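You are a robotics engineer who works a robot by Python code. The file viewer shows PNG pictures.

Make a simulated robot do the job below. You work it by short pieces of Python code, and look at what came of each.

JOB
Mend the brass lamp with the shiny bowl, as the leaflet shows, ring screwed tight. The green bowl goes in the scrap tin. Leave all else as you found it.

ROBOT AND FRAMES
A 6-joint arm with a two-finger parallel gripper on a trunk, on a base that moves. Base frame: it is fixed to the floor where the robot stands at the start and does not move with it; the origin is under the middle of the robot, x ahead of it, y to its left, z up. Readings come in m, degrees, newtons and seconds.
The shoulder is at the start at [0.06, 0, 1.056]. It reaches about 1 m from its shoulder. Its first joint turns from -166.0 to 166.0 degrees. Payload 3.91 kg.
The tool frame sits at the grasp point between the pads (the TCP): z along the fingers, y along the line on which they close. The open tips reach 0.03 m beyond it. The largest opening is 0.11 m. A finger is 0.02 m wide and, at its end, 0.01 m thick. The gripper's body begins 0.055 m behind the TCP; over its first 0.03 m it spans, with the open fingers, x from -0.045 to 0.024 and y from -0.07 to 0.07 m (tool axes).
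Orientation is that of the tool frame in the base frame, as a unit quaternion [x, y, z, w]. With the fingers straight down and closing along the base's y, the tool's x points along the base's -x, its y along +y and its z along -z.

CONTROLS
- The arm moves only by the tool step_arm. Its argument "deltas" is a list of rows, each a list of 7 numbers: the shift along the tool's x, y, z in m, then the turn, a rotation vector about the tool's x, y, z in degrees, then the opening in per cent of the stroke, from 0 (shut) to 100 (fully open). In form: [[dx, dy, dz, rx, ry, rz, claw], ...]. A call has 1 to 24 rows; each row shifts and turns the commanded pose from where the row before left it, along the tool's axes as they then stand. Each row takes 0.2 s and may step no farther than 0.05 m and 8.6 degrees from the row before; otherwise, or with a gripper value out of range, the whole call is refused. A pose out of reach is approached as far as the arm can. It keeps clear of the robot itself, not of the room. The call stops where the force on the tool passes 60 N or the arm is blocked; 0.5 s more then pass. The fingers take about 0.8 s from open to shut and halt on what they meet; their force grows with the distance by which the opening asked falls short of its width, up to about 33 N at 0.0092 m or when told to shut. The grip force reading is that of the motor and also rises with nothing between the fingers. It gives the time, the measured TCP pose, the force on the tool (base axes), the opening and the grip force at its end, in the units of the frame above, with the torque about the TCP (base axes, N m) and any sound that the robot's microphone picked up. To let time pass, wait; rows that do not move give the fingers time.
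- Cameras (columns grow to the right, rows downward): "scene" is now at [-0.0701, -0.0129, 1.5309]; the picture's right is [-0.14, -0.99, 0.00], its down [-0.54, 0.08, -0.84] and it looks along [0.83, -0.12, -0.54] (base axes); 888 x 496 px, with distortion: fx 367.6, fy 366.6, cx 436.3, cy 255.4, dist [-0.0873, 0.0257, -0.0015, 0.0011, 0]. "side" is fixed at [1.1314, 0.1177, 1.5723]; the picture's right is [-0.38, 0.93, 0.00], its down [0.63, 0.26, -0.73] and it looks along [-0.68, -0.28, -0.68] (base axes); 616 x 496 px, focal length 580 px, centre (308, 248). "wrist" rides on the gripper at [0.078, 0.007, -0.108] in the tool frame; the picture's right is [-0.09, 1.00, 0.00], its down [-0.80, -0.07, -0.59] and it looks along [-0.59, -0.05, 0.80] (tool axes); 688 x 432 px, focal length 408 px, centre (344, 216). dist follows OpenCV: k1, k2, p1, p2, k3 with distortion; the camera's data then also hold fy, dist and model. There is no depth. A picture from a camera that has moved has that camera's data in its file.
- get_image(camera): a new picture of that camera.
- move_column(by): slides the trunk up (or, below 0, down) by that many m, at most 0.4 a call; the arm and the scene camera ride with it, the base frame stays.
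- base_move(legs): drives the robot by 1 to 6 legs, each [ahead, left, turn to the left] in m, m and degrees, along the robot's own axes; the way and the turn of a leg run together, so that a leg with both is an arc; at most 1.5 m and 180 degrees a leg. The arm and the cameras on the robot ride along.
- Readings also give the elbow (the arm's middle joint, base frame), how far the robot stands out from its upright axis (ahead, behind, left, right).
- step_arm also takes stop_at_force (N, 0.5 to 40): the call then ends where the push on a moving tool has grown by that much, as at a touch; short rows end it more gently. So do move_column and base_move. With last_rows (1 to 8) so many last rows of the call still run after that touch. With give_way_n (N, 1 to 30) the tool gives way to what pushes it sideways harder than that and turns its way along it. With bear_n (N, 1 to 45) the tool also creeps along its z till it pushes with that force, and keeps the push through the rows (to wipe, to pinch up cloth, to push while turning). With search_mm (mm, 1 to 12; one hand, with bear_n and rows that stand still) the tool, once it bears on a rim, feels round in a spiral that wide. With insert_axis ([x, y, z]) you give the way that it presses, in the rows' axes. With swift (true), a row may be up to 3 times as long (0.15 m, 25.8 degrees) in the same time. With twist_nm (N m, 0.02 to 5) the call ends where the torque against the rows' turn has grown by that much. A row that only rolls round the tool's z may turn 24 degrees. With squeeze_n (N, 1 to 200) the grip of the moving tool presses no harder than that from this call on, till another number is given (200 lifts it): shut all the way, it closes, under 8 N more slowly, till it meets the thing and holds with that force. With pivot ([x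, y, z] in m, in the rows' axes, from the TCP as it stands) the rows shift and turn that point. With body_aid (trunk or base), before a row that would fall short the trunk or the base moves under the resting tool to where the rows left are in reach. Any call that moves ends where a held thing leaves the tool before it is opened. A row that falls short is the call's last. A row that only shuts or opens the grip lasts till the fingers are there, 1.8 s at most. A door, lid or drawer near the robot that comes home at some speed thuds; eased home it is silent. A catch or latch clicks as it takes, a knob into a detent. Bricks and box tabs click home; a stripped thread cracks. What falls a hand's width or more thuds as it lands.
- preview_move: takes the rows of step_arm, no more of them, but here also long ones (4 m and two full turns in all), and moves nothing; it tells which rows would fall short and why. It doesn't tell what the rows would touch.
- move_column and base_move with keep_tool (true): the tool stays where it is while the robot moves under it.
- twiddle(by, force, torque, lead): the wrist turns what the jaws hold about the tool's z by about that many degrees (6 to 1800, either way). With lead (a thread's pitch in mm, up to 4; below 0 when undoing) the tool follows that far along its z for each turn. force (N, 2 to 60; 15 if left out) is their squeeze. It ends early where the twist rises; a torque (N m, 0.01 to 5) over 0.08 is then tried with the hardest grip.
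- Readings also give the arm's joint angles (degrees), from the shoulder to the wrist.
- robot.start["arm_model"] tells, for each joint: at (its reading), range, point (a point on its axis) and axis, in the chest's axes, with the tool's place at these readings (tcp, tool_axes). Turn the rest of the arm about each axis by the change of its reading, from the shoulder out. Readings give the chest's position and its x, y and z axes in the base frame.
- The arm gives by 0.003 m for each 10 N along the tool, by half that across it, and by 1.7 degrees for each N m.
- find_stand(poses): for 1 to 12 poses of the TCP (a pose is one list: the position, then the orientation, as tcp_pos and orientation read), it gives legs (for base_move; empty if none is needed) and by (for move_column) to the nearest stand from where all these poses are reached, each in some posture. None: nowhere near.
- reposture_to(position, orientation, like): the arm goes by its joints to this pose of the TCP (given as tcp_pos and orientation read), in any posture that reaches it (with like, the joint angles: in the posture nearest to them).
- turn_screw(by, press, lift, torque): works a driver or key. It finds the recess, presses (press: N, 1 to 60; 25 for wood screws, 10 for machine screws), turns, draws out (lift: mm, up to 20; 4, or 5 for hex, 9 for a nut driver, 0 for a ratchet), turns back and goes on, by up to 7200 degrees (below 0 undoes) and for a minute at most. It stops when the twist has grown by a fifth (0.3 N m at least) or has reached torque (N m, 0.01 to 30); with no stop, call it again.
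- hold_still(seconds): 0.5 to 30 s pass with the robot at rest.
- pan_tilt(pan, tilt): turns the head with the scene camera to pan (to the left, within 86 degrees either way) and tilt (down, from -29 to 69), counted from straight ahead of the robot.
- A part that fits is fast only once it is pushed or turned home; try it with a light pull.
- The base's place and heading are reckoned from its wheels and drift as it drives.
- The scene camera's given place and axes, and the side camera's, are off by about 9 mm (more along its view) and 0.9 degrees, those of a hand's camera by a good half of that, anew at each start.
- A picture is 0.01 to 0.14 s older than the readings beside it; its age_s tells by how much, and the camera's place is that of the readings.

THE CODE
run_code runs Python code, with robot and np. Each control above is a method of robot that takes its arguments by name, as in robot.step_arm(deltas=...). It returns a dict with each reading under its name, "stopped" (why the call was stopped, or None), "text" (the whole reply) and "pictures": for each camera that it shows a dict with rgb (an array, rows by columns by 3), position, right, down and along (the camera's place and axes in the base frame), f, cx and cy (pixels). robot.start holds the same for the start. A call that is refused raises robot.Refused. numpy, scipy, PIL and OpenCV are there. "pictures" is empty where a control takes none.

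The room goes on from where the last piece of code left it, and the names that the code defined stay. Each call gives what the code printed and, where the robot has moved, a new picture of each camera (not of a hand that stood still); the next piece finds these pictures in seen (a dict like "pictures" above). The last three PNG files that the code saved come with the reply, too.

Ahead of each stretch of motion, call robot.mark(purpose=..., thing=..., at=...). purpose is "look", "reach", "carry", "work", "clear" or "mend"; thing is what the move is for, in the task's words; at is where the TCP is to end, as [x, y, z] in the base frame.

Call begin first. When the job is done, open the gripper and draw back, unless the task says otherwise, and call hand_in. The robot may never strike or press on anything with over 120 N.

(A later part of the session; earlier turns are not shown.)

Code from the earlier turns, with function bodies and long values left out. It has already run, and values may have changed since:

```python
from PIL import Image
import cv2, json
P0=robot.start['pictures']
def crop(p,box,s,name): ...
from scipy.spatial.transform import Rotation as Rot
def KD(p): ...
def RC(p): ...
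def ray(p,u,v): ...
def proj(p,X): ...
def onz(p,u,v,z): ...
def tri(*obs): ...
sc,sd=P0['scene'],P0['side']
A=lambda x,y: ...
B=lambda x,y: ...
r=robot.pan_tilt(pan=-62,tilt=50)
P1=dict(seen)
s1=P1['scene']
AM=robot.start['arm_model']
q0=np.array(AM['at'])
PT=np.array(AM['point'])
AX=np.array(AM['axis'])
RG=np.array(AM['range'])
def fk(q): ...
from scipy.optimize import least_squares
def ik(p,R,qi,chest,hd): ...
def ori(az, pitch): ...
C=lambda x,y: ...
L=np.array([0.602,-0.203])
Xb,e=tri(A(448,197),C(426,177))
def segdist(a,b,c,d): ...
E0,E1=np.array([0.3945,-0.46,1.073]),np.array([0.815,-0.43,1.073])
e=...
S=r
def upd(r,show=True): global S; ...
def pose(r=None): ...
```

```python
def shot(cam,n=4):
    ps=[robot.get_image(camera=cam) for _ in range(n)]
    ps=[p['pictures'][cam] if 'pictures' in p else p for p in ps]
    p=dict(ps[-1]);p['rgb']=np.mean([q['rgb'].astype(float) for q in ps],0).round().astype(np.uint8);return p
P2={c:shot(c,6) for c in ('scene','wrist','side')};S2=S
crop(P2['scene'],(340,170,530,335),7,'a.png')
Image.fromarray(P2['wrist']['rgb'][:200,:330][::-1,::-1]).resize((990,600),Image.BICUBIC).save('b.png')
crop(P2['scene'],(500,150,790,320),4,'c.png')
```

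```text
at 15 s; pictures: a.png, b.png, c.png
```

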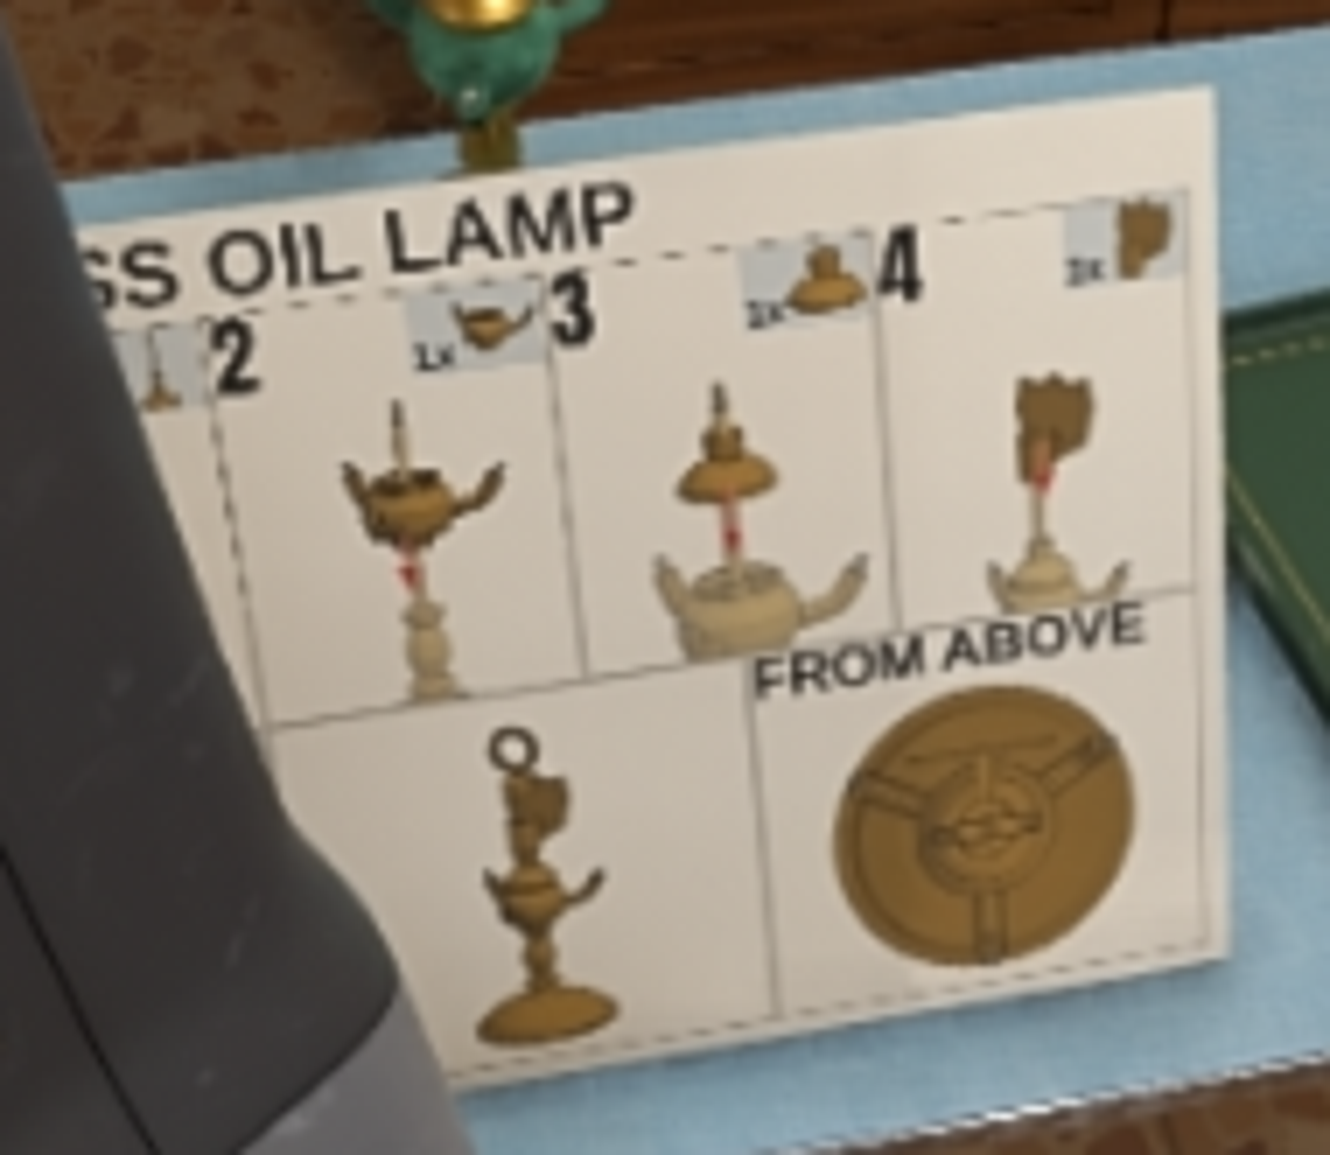

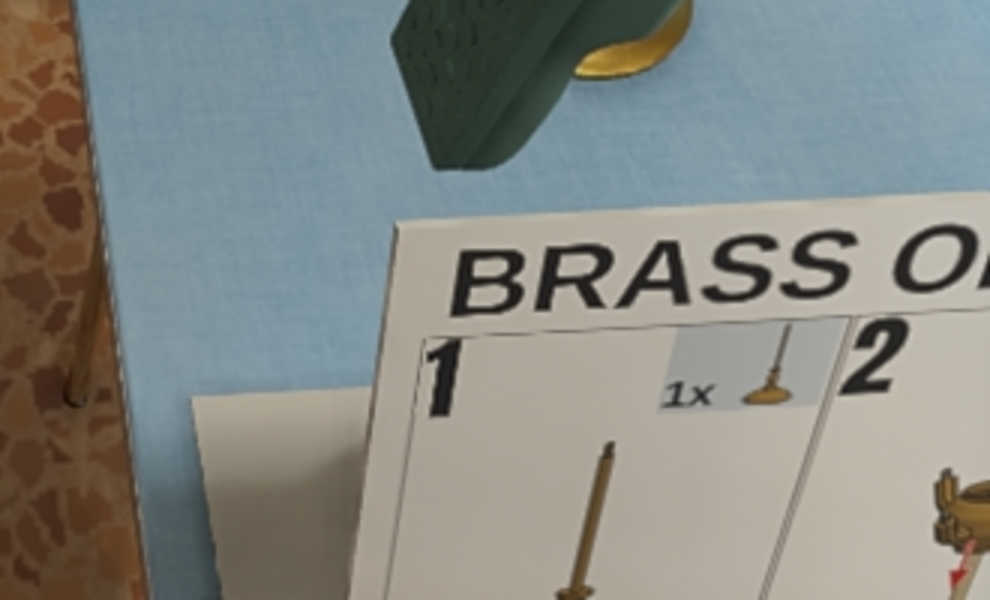

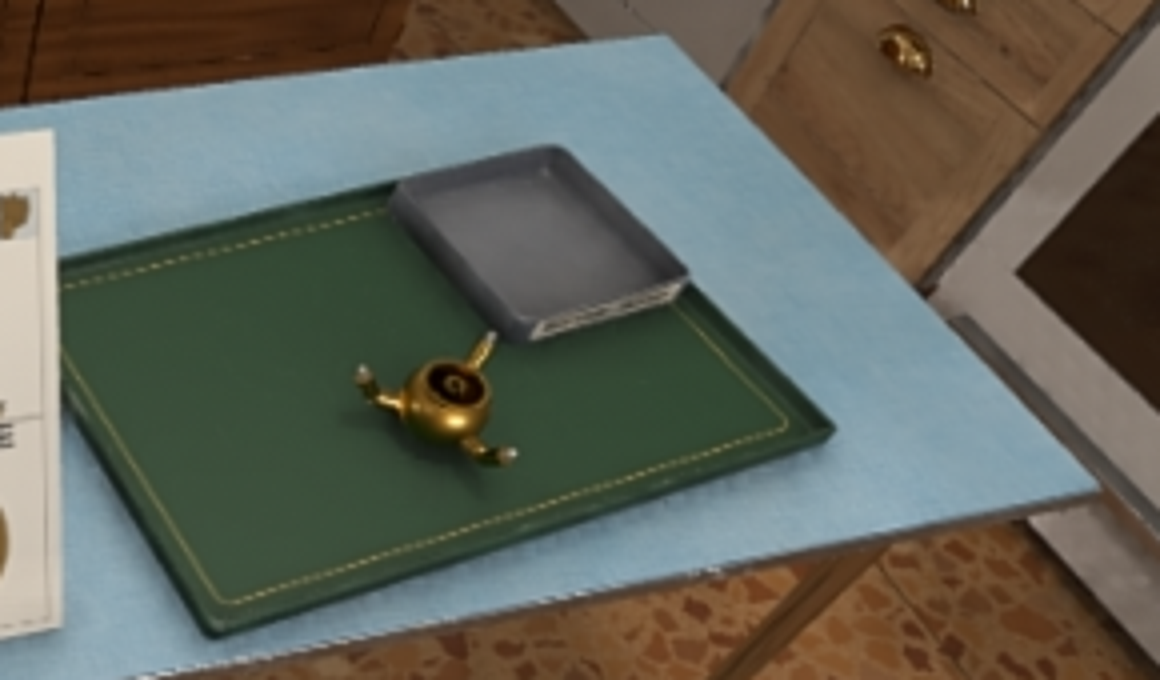

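```python
s2=P2['scene']
D=lambda x,y:(s2,500+x/4-.5,150+y/4-.5)
for z in (0.81,0.825):
    print(z,'edge',onz(*D(1097,490),z),onz(*D(140,677),z),onz(s2,412,341,z),'far',onz(*D(668,37),z))
    print(' tray',[onz(*D(*p),z+.012)[:2] for p in ((213,630),(835,428),(66,262))])
    print(' tin',[onz(*D(*p),z+.028)[:2] for p in ((393,184),(558,144),(691,273),(520,324))])
    b=onz(*D(456,383),z+.045);print(' bowl',b)
    for p in ((363,372),(492,337),(511,454)):
        d=onz(*D(*p),z+.05)-b;print('   ',np.hypot(*d[:2]),np.degrees(np.arctan2(d[1],d[0])))
print(tri((s2,405,117),B(287,85),A(344,260)))
chest=np.array([0.92,-0.86,1.12])
qi=[-20,60,0,67,75,22,85]
for n,p,R in [('lampbowl',[0.612,-0.211,0.955],ori(143,50)),('over',[0.612,-0.211,1.13],ori(143,50)),('mid',[0.95,-0.25,1.1],ori(143,50)),('tin',[1.25,-0.31,0.86],ori(130,50)),('shiny',[1.11,-0.45,0.86],ori(165,50)),('ring',[0.602,-0.203,1.1],ori(170,90)),('ringup',[0.602,-0.203,1.22],ori(170,90)),('tray',[0.93,-0.36,0.86],ori(170,90)),('tray2',[0.97,-0.5,0.86],ori(170,90))]:
    q,e,pts=ik(p,R,qi,chest,95.3);qi=q
    print(n,q.round(0),round(e,4),'clear',round(segdist(pts[4],pts[5],E0,E1),3))
```

```text
0.81 edge [ 1.5506 -0.5662  0.81  ] [ 0.8467 -0.6227  0.81  ] [ 0.5545 -0.647   0.81  ] far [ 1.5163 -0.0409  0.81  ]
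 tray [array([ 0.895 , -0.6032]), array([ 1.3803, -0.5003]), array([ 0.8864, -0.2833])]
 tin [array([ 1.1538, -0.2416]), array([ 1.3093, -0.208 ]), array([ 1.3406, -0.3592]), array([ 1.1857, -0.3949])]
 bowl [ 1.1026 -0.4568  0.855 ]
    0.0636902646352368 168.8710799816095
    0.05127070940846977 40.19478618467882
    0.0659612186965959 -84.36406459044682
0.825 edge [ 1.5311 -0.5754  0.825 ] [ 0.8411 -0.6309  0.825 ] [ 0.5547 -0.6547  0.825 ] far [ 1.4975 -0.0605  0.825 ]
 tray [array([ 0.8884, -0.6118]), array([ 1.3639, -0.511 ]), array([ 0.88  , -0.2984])]
 tin [array([ 1.1417, -0.2579]), array([ 1.2941, -0.225 ]), array([ 1.3247, -0.373 ]), array([ 1.1729, -0.408 ])]
 bowl [ 1.0913 -0.4689  0.87  ]
    0.06240309439113619 168.96235188578376
    0.05006858544780232 40.17885400676248
    0.064641563714803 -84.44187739904484
(array([ 0.5916, -0.2021,  1.1106]), [0.0089, 0.0054, 0.0079])
lampbowl [-20.  55.   0.  73.  49.  23. 112.] 0.0 clear 0.135
over [-22.  39.   0.  71.  28.  36. 137.] 0.0 clear 0.257
mid [16. 35.  0. 80. 45. 54. 92.] 0.0 clear 0.316
tin [48. 67.  0. 66. 51. 55. 63.] 0.0 clear 0.422
shiny [45. 60.  0. 89. 43. 58. 33.] 0.0 clear 0.383
ring [-28.  55.   0.  44.  -0.  81. 133.] 0.0 clear 0.265
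ringup [-28.  52.   0.  30.  -0.  98. 133.] 0.0 clear 0.318
tray [ -1.  55.   0.  99.  -0.  26. 107.] 0.0 clear 0.12
tray2 [  3.  51.   0. 122.  -0.   7. 102.] 0.0 clear 0.166
at 15 s; pictures: none, as the robot has not moved
```

```python
robot.mark(purpose="reach",thing="the lamp's ring",at=[0.677,-0.42,1.208])
upd(robot.base_move(legs=[[0.05,-0.385,0]]))
print(S['robot x, y, heading'],S['chest position'],S['chest axes'],S['orientation'])
```

```text
{'time': 17.6, 'tcp_pos': [0.6757, -0.4238, 1.2076], 'force': [1.0, 0.7, -0.3], 'wrist_torque': [0.0, 0.03, 0.02], 'opening': 0.1101, 'grip_force': 0.0, 'joint angles': [-34.7, 20.3, 0.0, 82.5, 0.0, 77.2, 34.7], 'stopped': None}
[0.9159, -0.8656, 95.5] [0.9173, -0.8646, 1.1215] [[-0.0947, 0.9955, -0.0009], [-0.9955, -0.0947, 0.0014], [0.0014, 0.001, 1.0]] [0.74, -0.673, 0.0, 0.001]
at 18 s; pictures: scene, wrist, side
```

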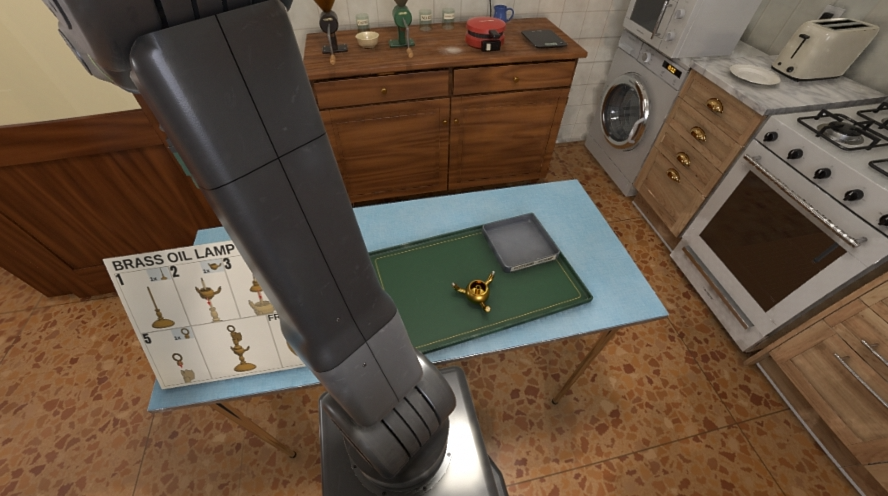

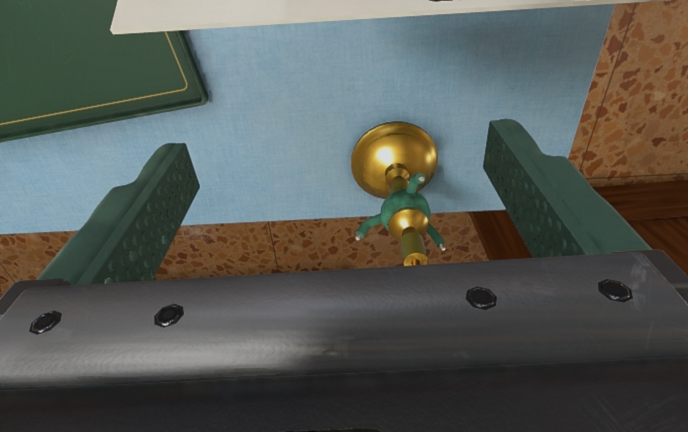

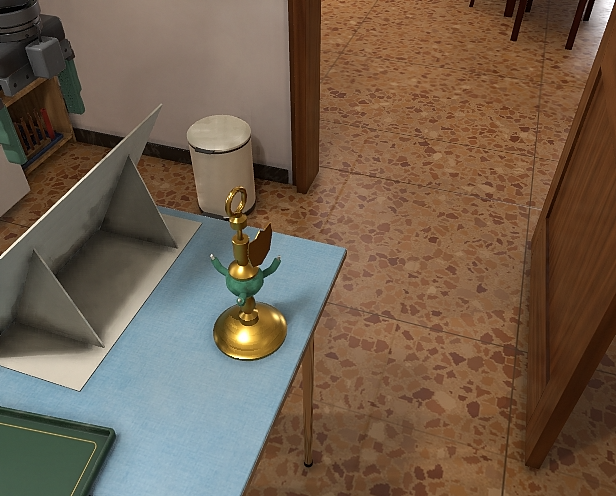

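```python
V={}
def snap(name,cams=('scene','wrist','side'),n=4):
    V[name]={c:shot(c,n) for c in cams};V[name]['S']=S;return V[name]
P3=snap('p3',n=6)
crop(P3['scene'],(100,235,310,400),6,'a.png')
crop(P3['wrist'],(330,110,470,280),6,'b.png')
crop(P3['scene'],(440,200,600,325),7,'c.png')
print({k:v for k,v in P3['wrist'].items() if k!='rgb'})
print(repr(P3['wrist']['right'].tolist()))
```

```text
{'position': array([ 0.6774, -0.5032,  1.3165]), 'right': array([-1.   , -0.008,  0.002]), 'down': array([-0.0053,  0.8051,  0.5931]), 'along': array([-0.0064,  0.5931, -0.8051]), 'f': 407.6, 'cx': 344.0, 'cy': 216.0, 'age_s': 0.044}
[-1.0, -0.008, 0.002]
at 18 s; pictures: a.png, b.png, c.png
```

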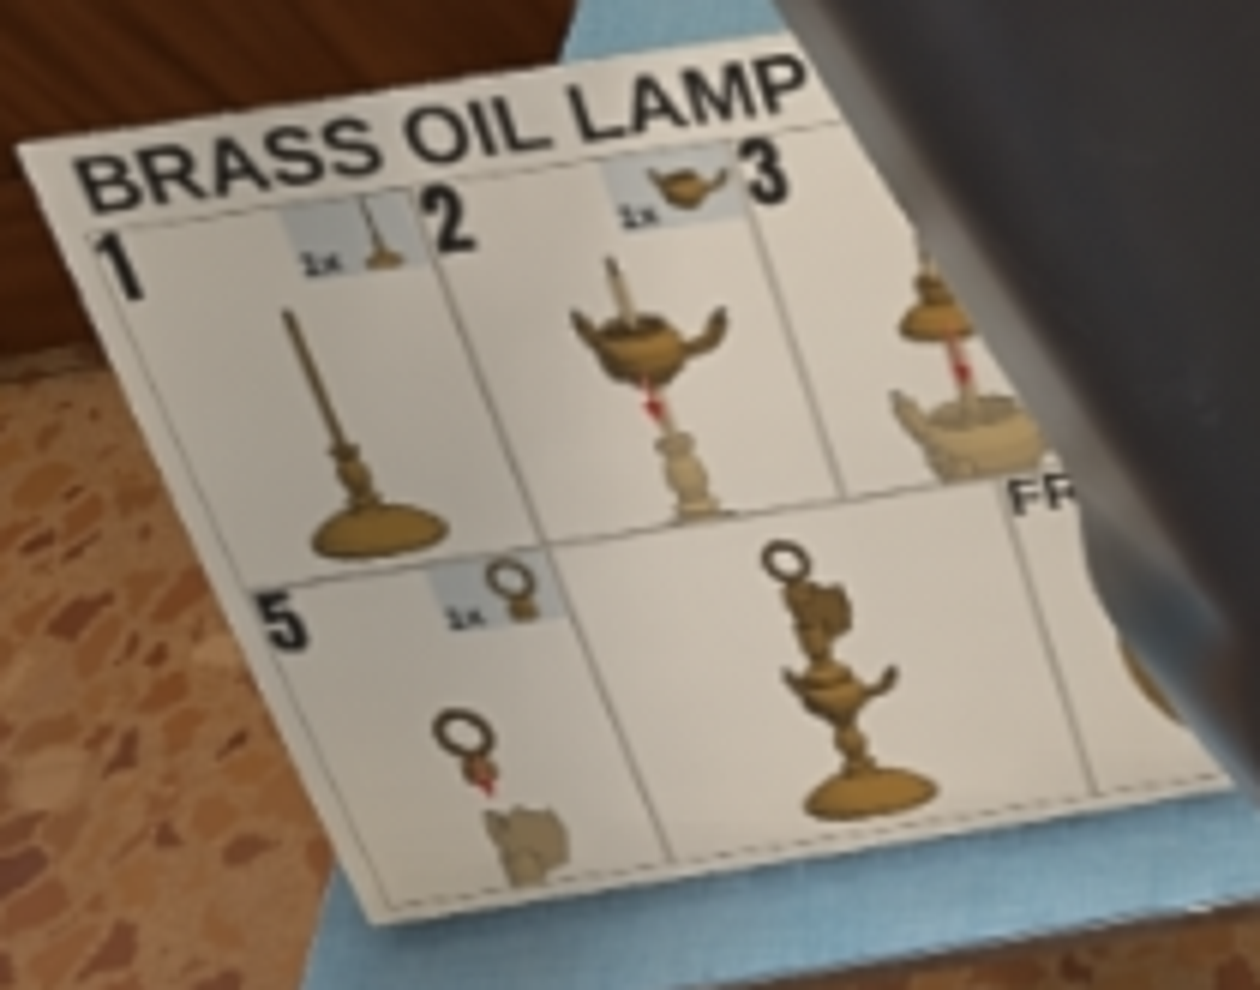

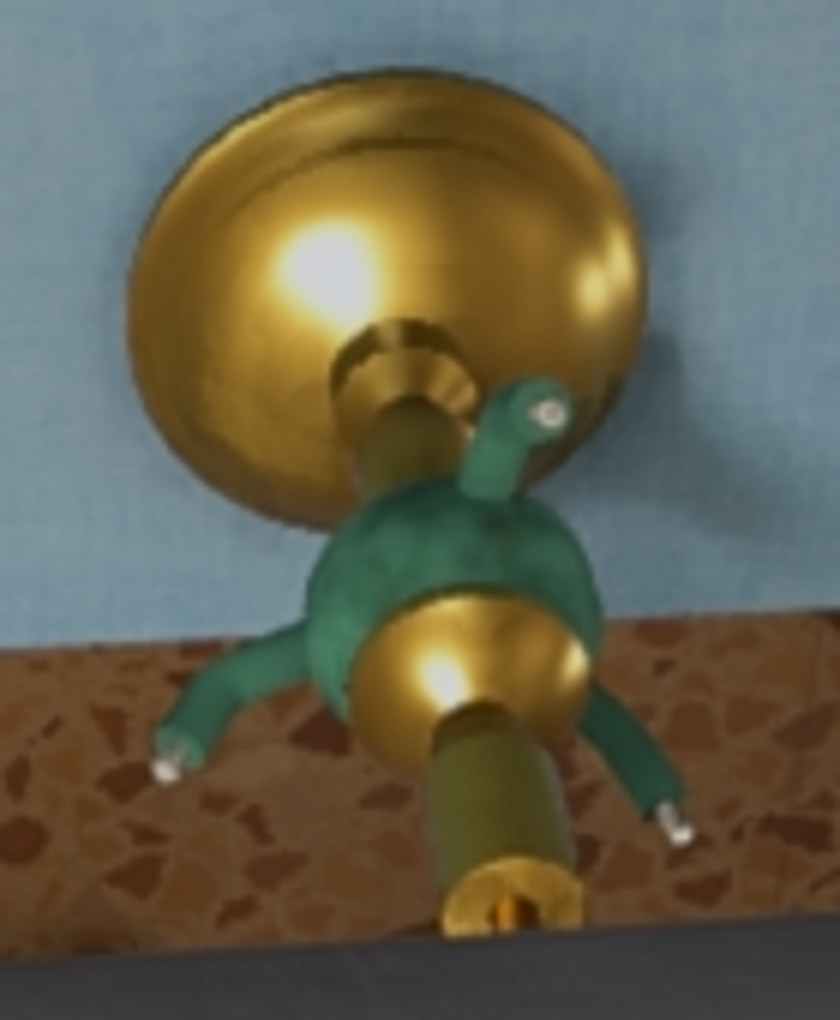

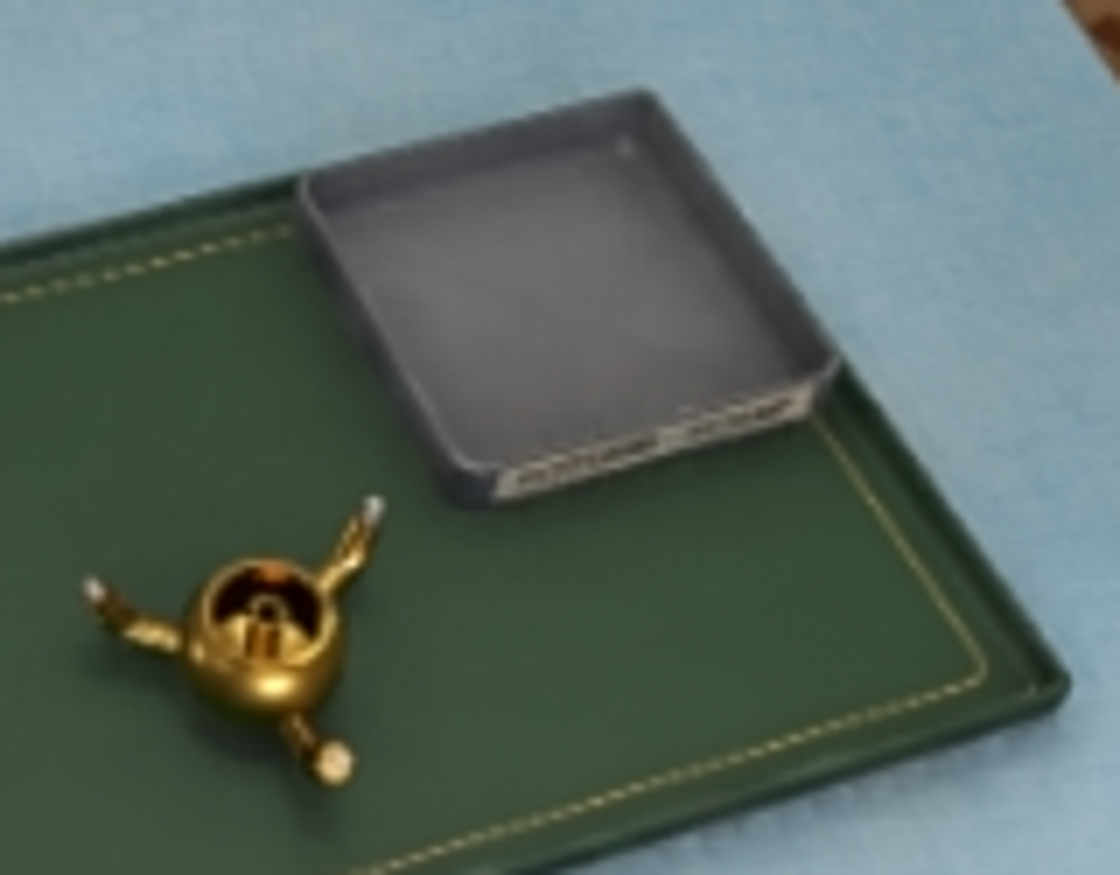

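```python
from scipy.interpolate import CubicSpline, PchipInterpolator
from scipy.spatial.transform import Slerp
from scipy.ndimage import gaussian_filter1d
w0=P0['wrist'];R00=Rot.from_quat([0,1,0,0]).as_matrix()
w3=P3['wrist']
W3=lambda x,y:(w3,330+x/6-.5,110+y/6-.5)
for n,ob in dict(sp1=(W3(548,412),B(160,430)),sp2=(W3(680,833),B(496,437)),sp3=(W3(166,770),B(297,652)),sl=(W3(513,912),B(301,343))).items():
    print(n,tri(*ob))
def plan(wps,step=0.035,ang=7.5,blend=0.02,start=None,ease=True):
    """wps: list of (pos,R,claw). Smooth, eased path from the present pose; returns rows and poses."""
    p0,R0=start or pose()
    ps=[p0]+[np.array(w[0],float) for w in wps];Rs=[R0]+[w[1] for w in wps];cs=[CLAW]+[w[2] for w in wps]
    T=[0]
    for i in range(len(wps)):
        st=wps[i][3] if len(wps[i])>3 else step
        T.append(T[-1]+max(np.linalg.norm(ps[i+1]-ps[i])/st,np.degrees(Rot.from_matrix(Rs[i].T@Rs[i+1]).magnitude())/ang,1e-3))
    T=np.array(T);N=2000;tt=np.linspace(0,T[-1],N)
    Pd=np.array([np.interp(tt,T,np.array(ps)[:,k]) for k in range(3)]).T
    Q=Slerp(T,Rot.from_matrix(np.array(Rs)))(tt).as_quat()
    for i in range(1,N):
        if Q[i]@Q[i-1]<0:Q[i]*=-1
    X=np.c_[Pd,Q,np.interp(tt,T,cs)]
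    w=min(2.0,T[-1]) if ease else 0      # moving average over two rows: eases the ends, rounds the corners
    k=max(1,int(w/T[-1]*N));Xp=np.r_[np.repeat(X[:1],k,0),X,np.repeat(X[-1:],k,0)]
    cs_=np.cumsum(np.r_[np.zeros((1,8)),Xp],0);Xs=(cs_[k:]-cs_[:-k])/k
    n=max(1,int(np.ceil(T[-1]+w-1e-6)));sel=Xs[np.linspace(0,len(Xs)-1,n+1).round().astype(int)]
    rows=[];out=[];p,R=p0,R0
    for s in sel[1:]:
        Rn=Rot.from_quat(s[3:7]).as_matrix()
        rows.append([float(v) for v in np.r_[R.T@(s[:3]-p),Rot.from_matrix(R.T@Rn).as_rotvec(degrees=True),np.clip(s[7],0,100)]]);p,R=s[:3],Rn;out.append((p,R))
    return rows,out
CLAW=100
def go(wps,step=0.035,ang=7.5,ease=True,start=None,show=True,**kw):
    global CLAW
    rows,out=plan(wps,step,ang,ease=ease,start=start)
    for i in range(0,len(rows),24):
        r=upd(robot.step_arm(deltas=rows[i:i+24],**kw),show and (i+24>=len(rows)))
        if r['stopped']: print('STOPPED',r['stopped']);break
    CLAW=wps[-1][2]
    p,R=pose()
    if show: print('rows',len(rows),'err mm',((p-np.array(wps[-1][0]))*1e3).round(1),'deg',Rot.from_matrix(R@wps[-1][1].T).as_rotvec(degrees=True).round(2))
    return r
def check(wps,step=0.035,ang=7.5):
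    rows,out=plan(wps,step,ang);q=S['joint angles'];ch=np.array(S['chest position'])
    for i,(p,R) in enumerate(out):
        q,e,pts=ik(p,R,q,ch,95.44)
        if i%3==0 or i==len(out)-1: print(i,p,q.round(0),round(e,4),'leaflet',round(min(segdist(pts[4],pts[5],E0,E1),segdist(pts[5],p+R[:,2]*.03,E0,E1)),3))
    print(robot.preview_move(deltas=rows[:24])['text'])
check([([0.602,-0.203,1.175],ori(178,90),45)])
```

```text
sp1 (array([ 0.587 , -0.2736,  0.9418]), [0.0063, 0.0063])
sp2 (array([ 0.5488, -0.1743,  0.9413]), [0.0054, 0.0054])
sp3 (array([ 0.6537, -0.191 ,  0.9424]), [0.0059, 0.0059])
sl (array([ 0.5963, -0.2127,  1.007 ]), [0.0058, 0.0058])
0 [ 0.6743 -0.4196  1.207 ] [-34.  21.   0.  82.   0.  77.  36.] 0.0 leaflet 0.106
3 [ 0.6587 -0.3729  1.2001] [-32.  28.   0.  74.   0.  78.  55.] 0.0 leaflet 0.119
6 [ 0.6417 -0.3218  1.1925] [-31.  35.   0.  65.   0.  81.  76.] 0.0 leaflet 0.15
9 [ 0.6247 -0.2709  1.185 ] [-29.  42.   0.  54.   0.  84.  96.] 0.0 leaflet 0.191
12 [ 0.6077 -0.22    1.1775] [-28.  50.   0.  41.  -0.  89. 118.] 0.0 leaflet 0.236
14 [ 0.602 -0.203  1.175] [-27.  53.   0.  35.  -0.  92. 125.] 0.0 leaflet 0.252
every row is in reach
at 18 s; pictures: scene, wrist, side
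```

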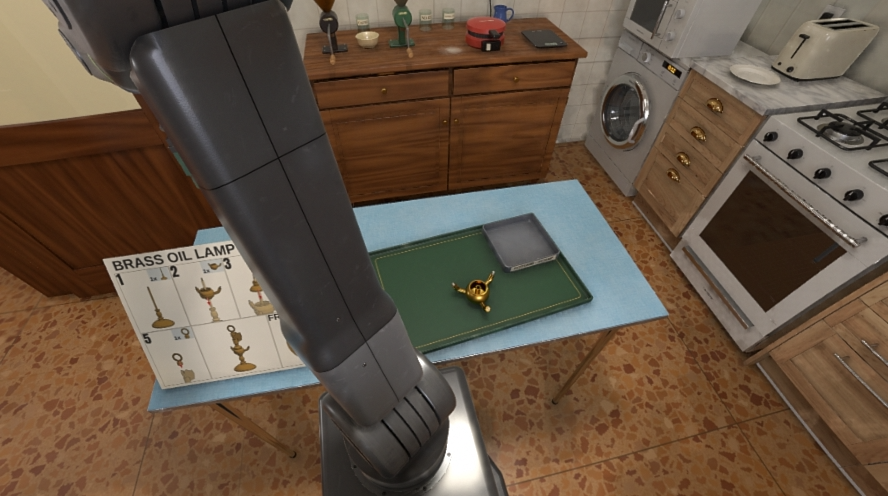

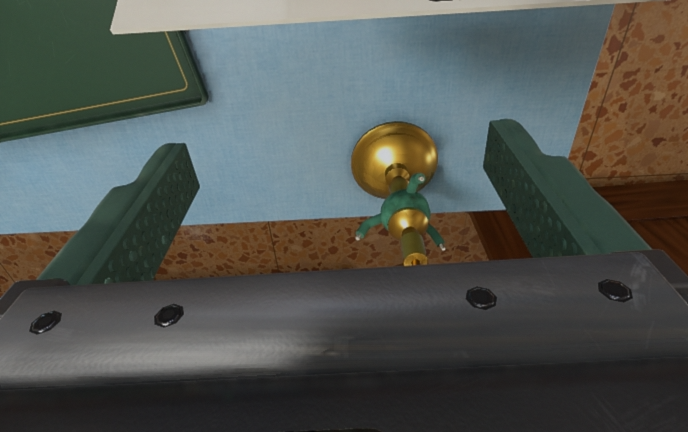

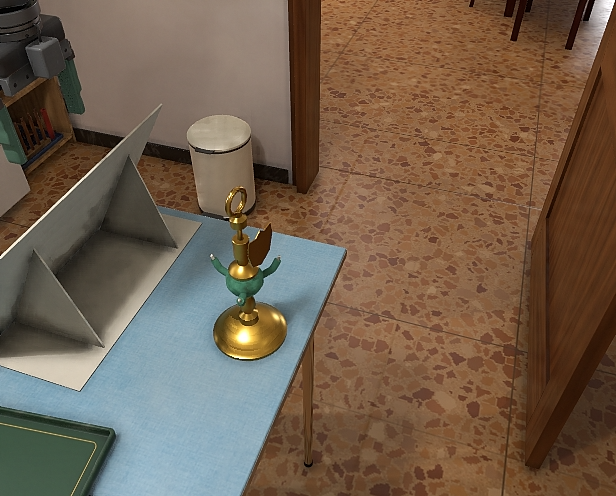

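```python
robot.mark(purpose="reach",thing="the lamp's ring",at=[0.593,-0.21,1.16])
go([([0.593,-0.21,1.16],ori(178,90),45)])
P4=snap('p4')
crop(P4['wrist'],(200,0,500,280),4,'a.png')
crop(P4['side'],(150,90,320,380),4,'b.png')
```

```text
{'time': 21.6, 'tcp_pos': [0.5905, -0.2133, 1.1613], 'force': [-0.1, -0.9, 0.3], 'wrist_torque': [0.03, 0.03, -0.01], 'opening': 0.051, 'grip_force': 0.0, 'joint angles': [-28.4, 52.5, 0.0, 38.4, -0.3, 89.2, 126.1], 'stopped': None}
  >> joints allow a turn about the tool's z of: [40.0, -290.0]
rows 15 err mm [-2.5 -3.3  1.3] deg [-0.01 -0.34 -0.06]
at 22 s; pictures: scene, wrist, side, a.png, b.png
```

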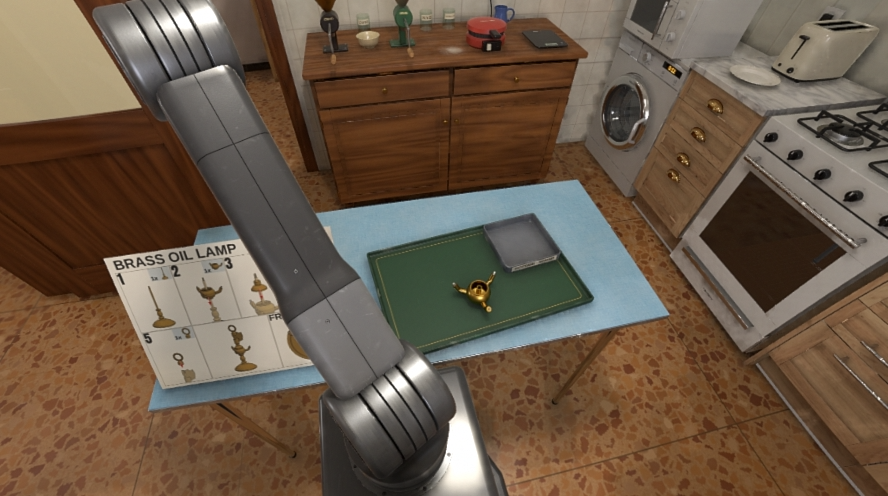

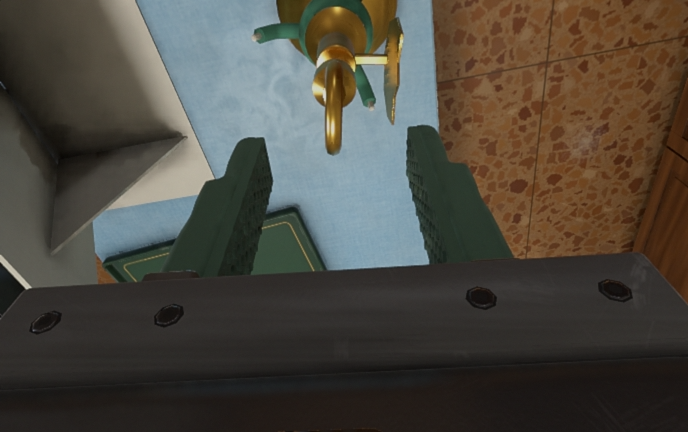

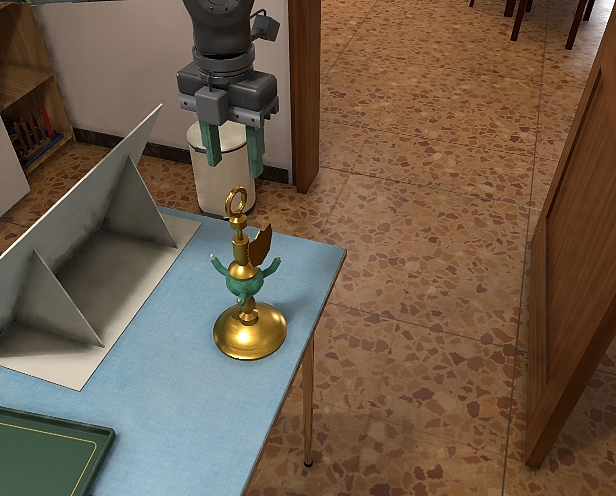

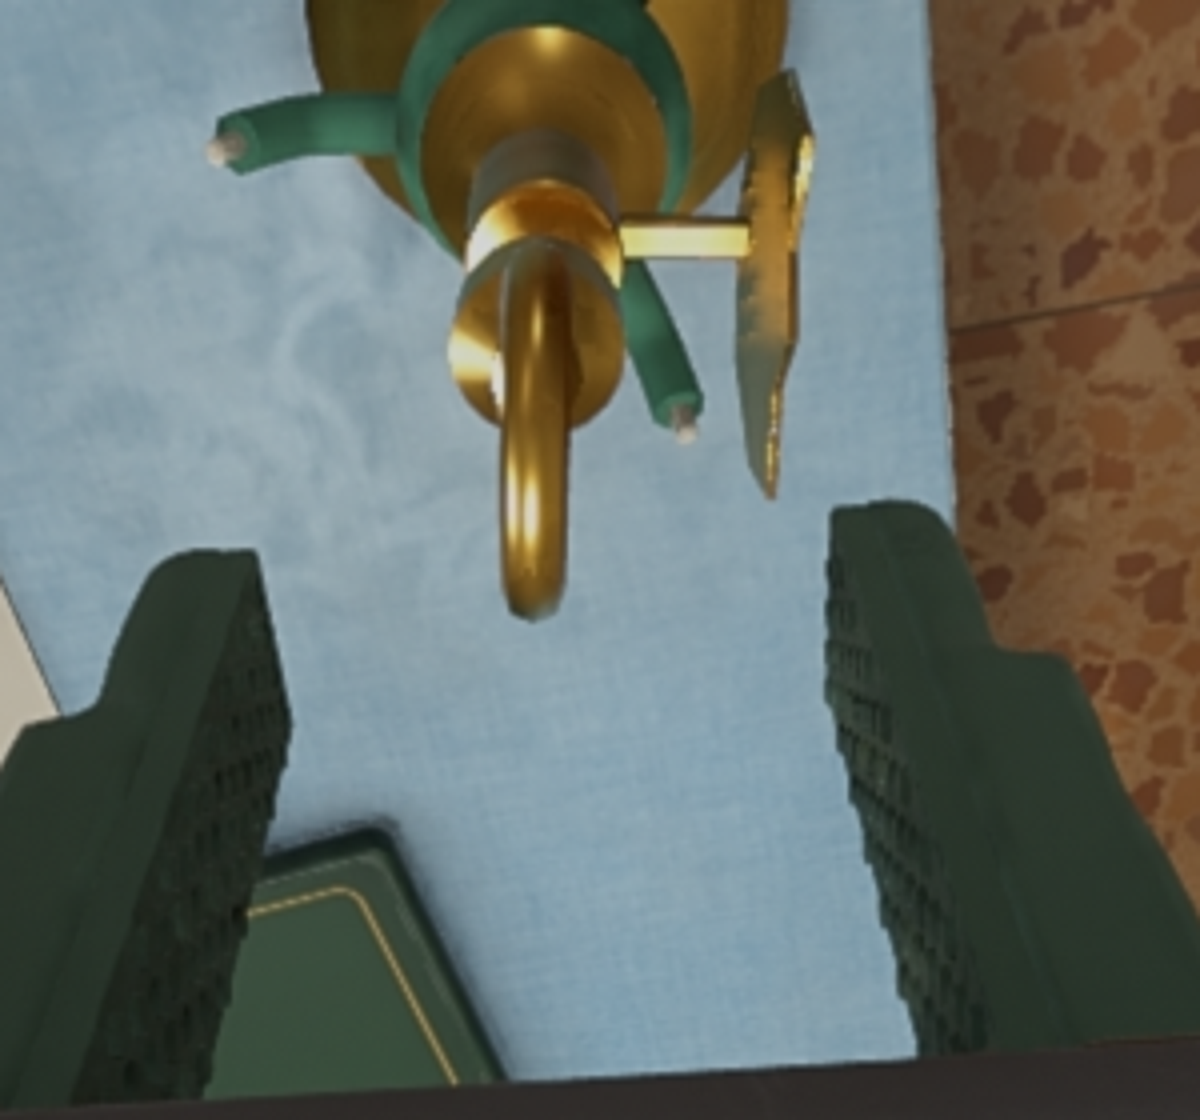

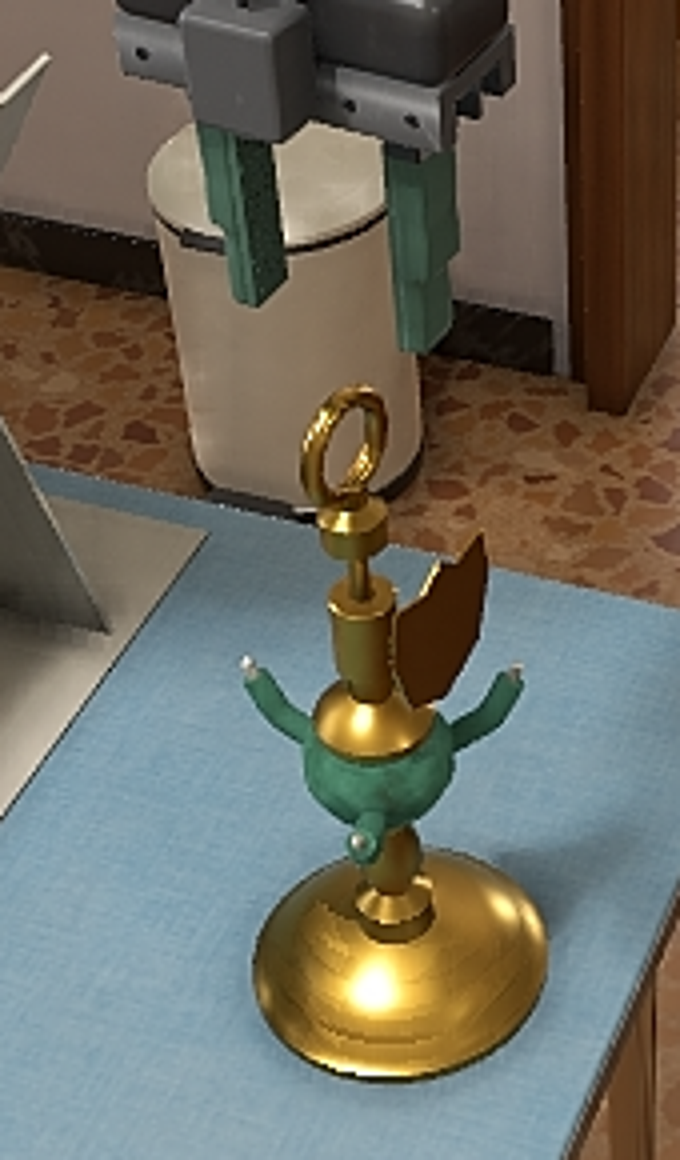

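```python
from PIL import ImageDraw
w4=P4['wrist'];d4=P4['side']
print(w4['position'],seen['wrist']['position'])
g=robot.get_image(camera='wrist');print(g.keys());print(g.get('text'))
for nm in ('p3','p4'):
    p,R=pose(V[nm]['S']);w=V[nm]['wrist'];print(R.T@(w['position']-p));print(R.T@RC(w))
p,R=pose(robot.start);print(R.T@(w0['position']-p));print(R.T@RC(w0))
def tiles(items,name,h=12,s=10,cols=5):
    n=len(items);W=(2*h+1)*s;im=Image.new('RGB',(cols*W,((n+cols-1)//cols)*W))
    for i,(lab,p,u,v) in enumerate(items):
        M=np.array([[1/s,0,u-(W-1)/2/s],[0,1/s,v-(W-1)/2/s]])
        t=cv2.warpAffine(p['rgb'],M,(W,W),flags=cv2.INTER_CUBIC|cv2.WARP_INVERSE_MAP)
        t=(255*(t/255.)**0.75).astype(np.uint8)
        t=Image.fromarray(t);d=ImageDraw.Draw(t);c=(W-1)/2
        for a,b in ((-14,-4),(4,14)): d.line([c+a,c,c+b,c],fill='red');d.line([c,c+a,c,c+b],fill='red')
        d.text((3,3),f"{lab} {u:.1f},{v:.1f}",fill='magenta');d.rectangle([0,0,W-1,W-1],outline='black')
        im.paste(t,((i%cols)*W,(i//cols)*W))
    im.save(name)
W4=lambda x,y:(w4,200+x/4-.5,y/4-.5)
D4=lambda x,y:(d4,150+x/4-.5,90+y/4-.5)
d3=P3['side'];d2=P2['side']
items=[('w4 sp1',*W4(220,152)),('w4 sp3',*W4(686,432)),('w4 line',*W4(347,889)),('w4 gus',w4,186.5,137),('w4 sh+x',*W4(772,497)),
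('w3 sp1',*W3(548,412)),('w3 sp2',*W3(680,833)),('w3 sp3',*W3(166,770)),('w3 line',w3,186,88),('w3 top',w3,111,34),
('d sp1',*D4(247,662)),('d sp2',*D4(517,670)),('d sp3',*D4(357,841)),('d line',d4,95.5,443.5),('d gus',d4,103.5,346),
('w4 fL+',*W4(257,551)),('w4 fR+',*W4(832,510)),('w4 fL-',*W4(291,722)),('w4 fR-',*W4(826,690)),('d sh-x',*D4(483,533)),
('w3 fL+',w3,185,143),('w3 fR+',w3,489,121),('w3 fL-',w3,199,186),('w3 fR-',w3,483.5,166),('w4 sh-x',*W4(810,135))]
tiles(items,'a.png')
crop(d4,(190,120,280,190),12,'b.png');crop(d3,(0,50,100,175),8,'c.png')
```

```text
[ 0.5124 -0.2026  1.2676] [ 0.5124 -0.2026  1.2676]
dict_keys(['stopped', 'text', 'taken', 'pictures'])
taken
[ 0.0794  0.006  -0.1088]
[[-0.0867 -0.8012 -0.5921]
 [ 0.9963 -0.07   -0.0509]
 [-0.0006 -0.5943  0.8042]]
[ 0.0778  0.0079 -0.1068]
[[-0.0918 -0.8    -0.5929]
 [ 0.9957 -0.0737 -0.0547]
 [ 0.0001 -0.5954  0.8034]]
[ 0.0762  0.0068 -0.1077]
[[-0.0887 -0.8013 -0.5915]
 [ 0.996  -0.0708 -0.0533]
 [ 0.0009 -0.594   0.8045]]
at 22 s; pictures: a.png, b.png, c.png
```

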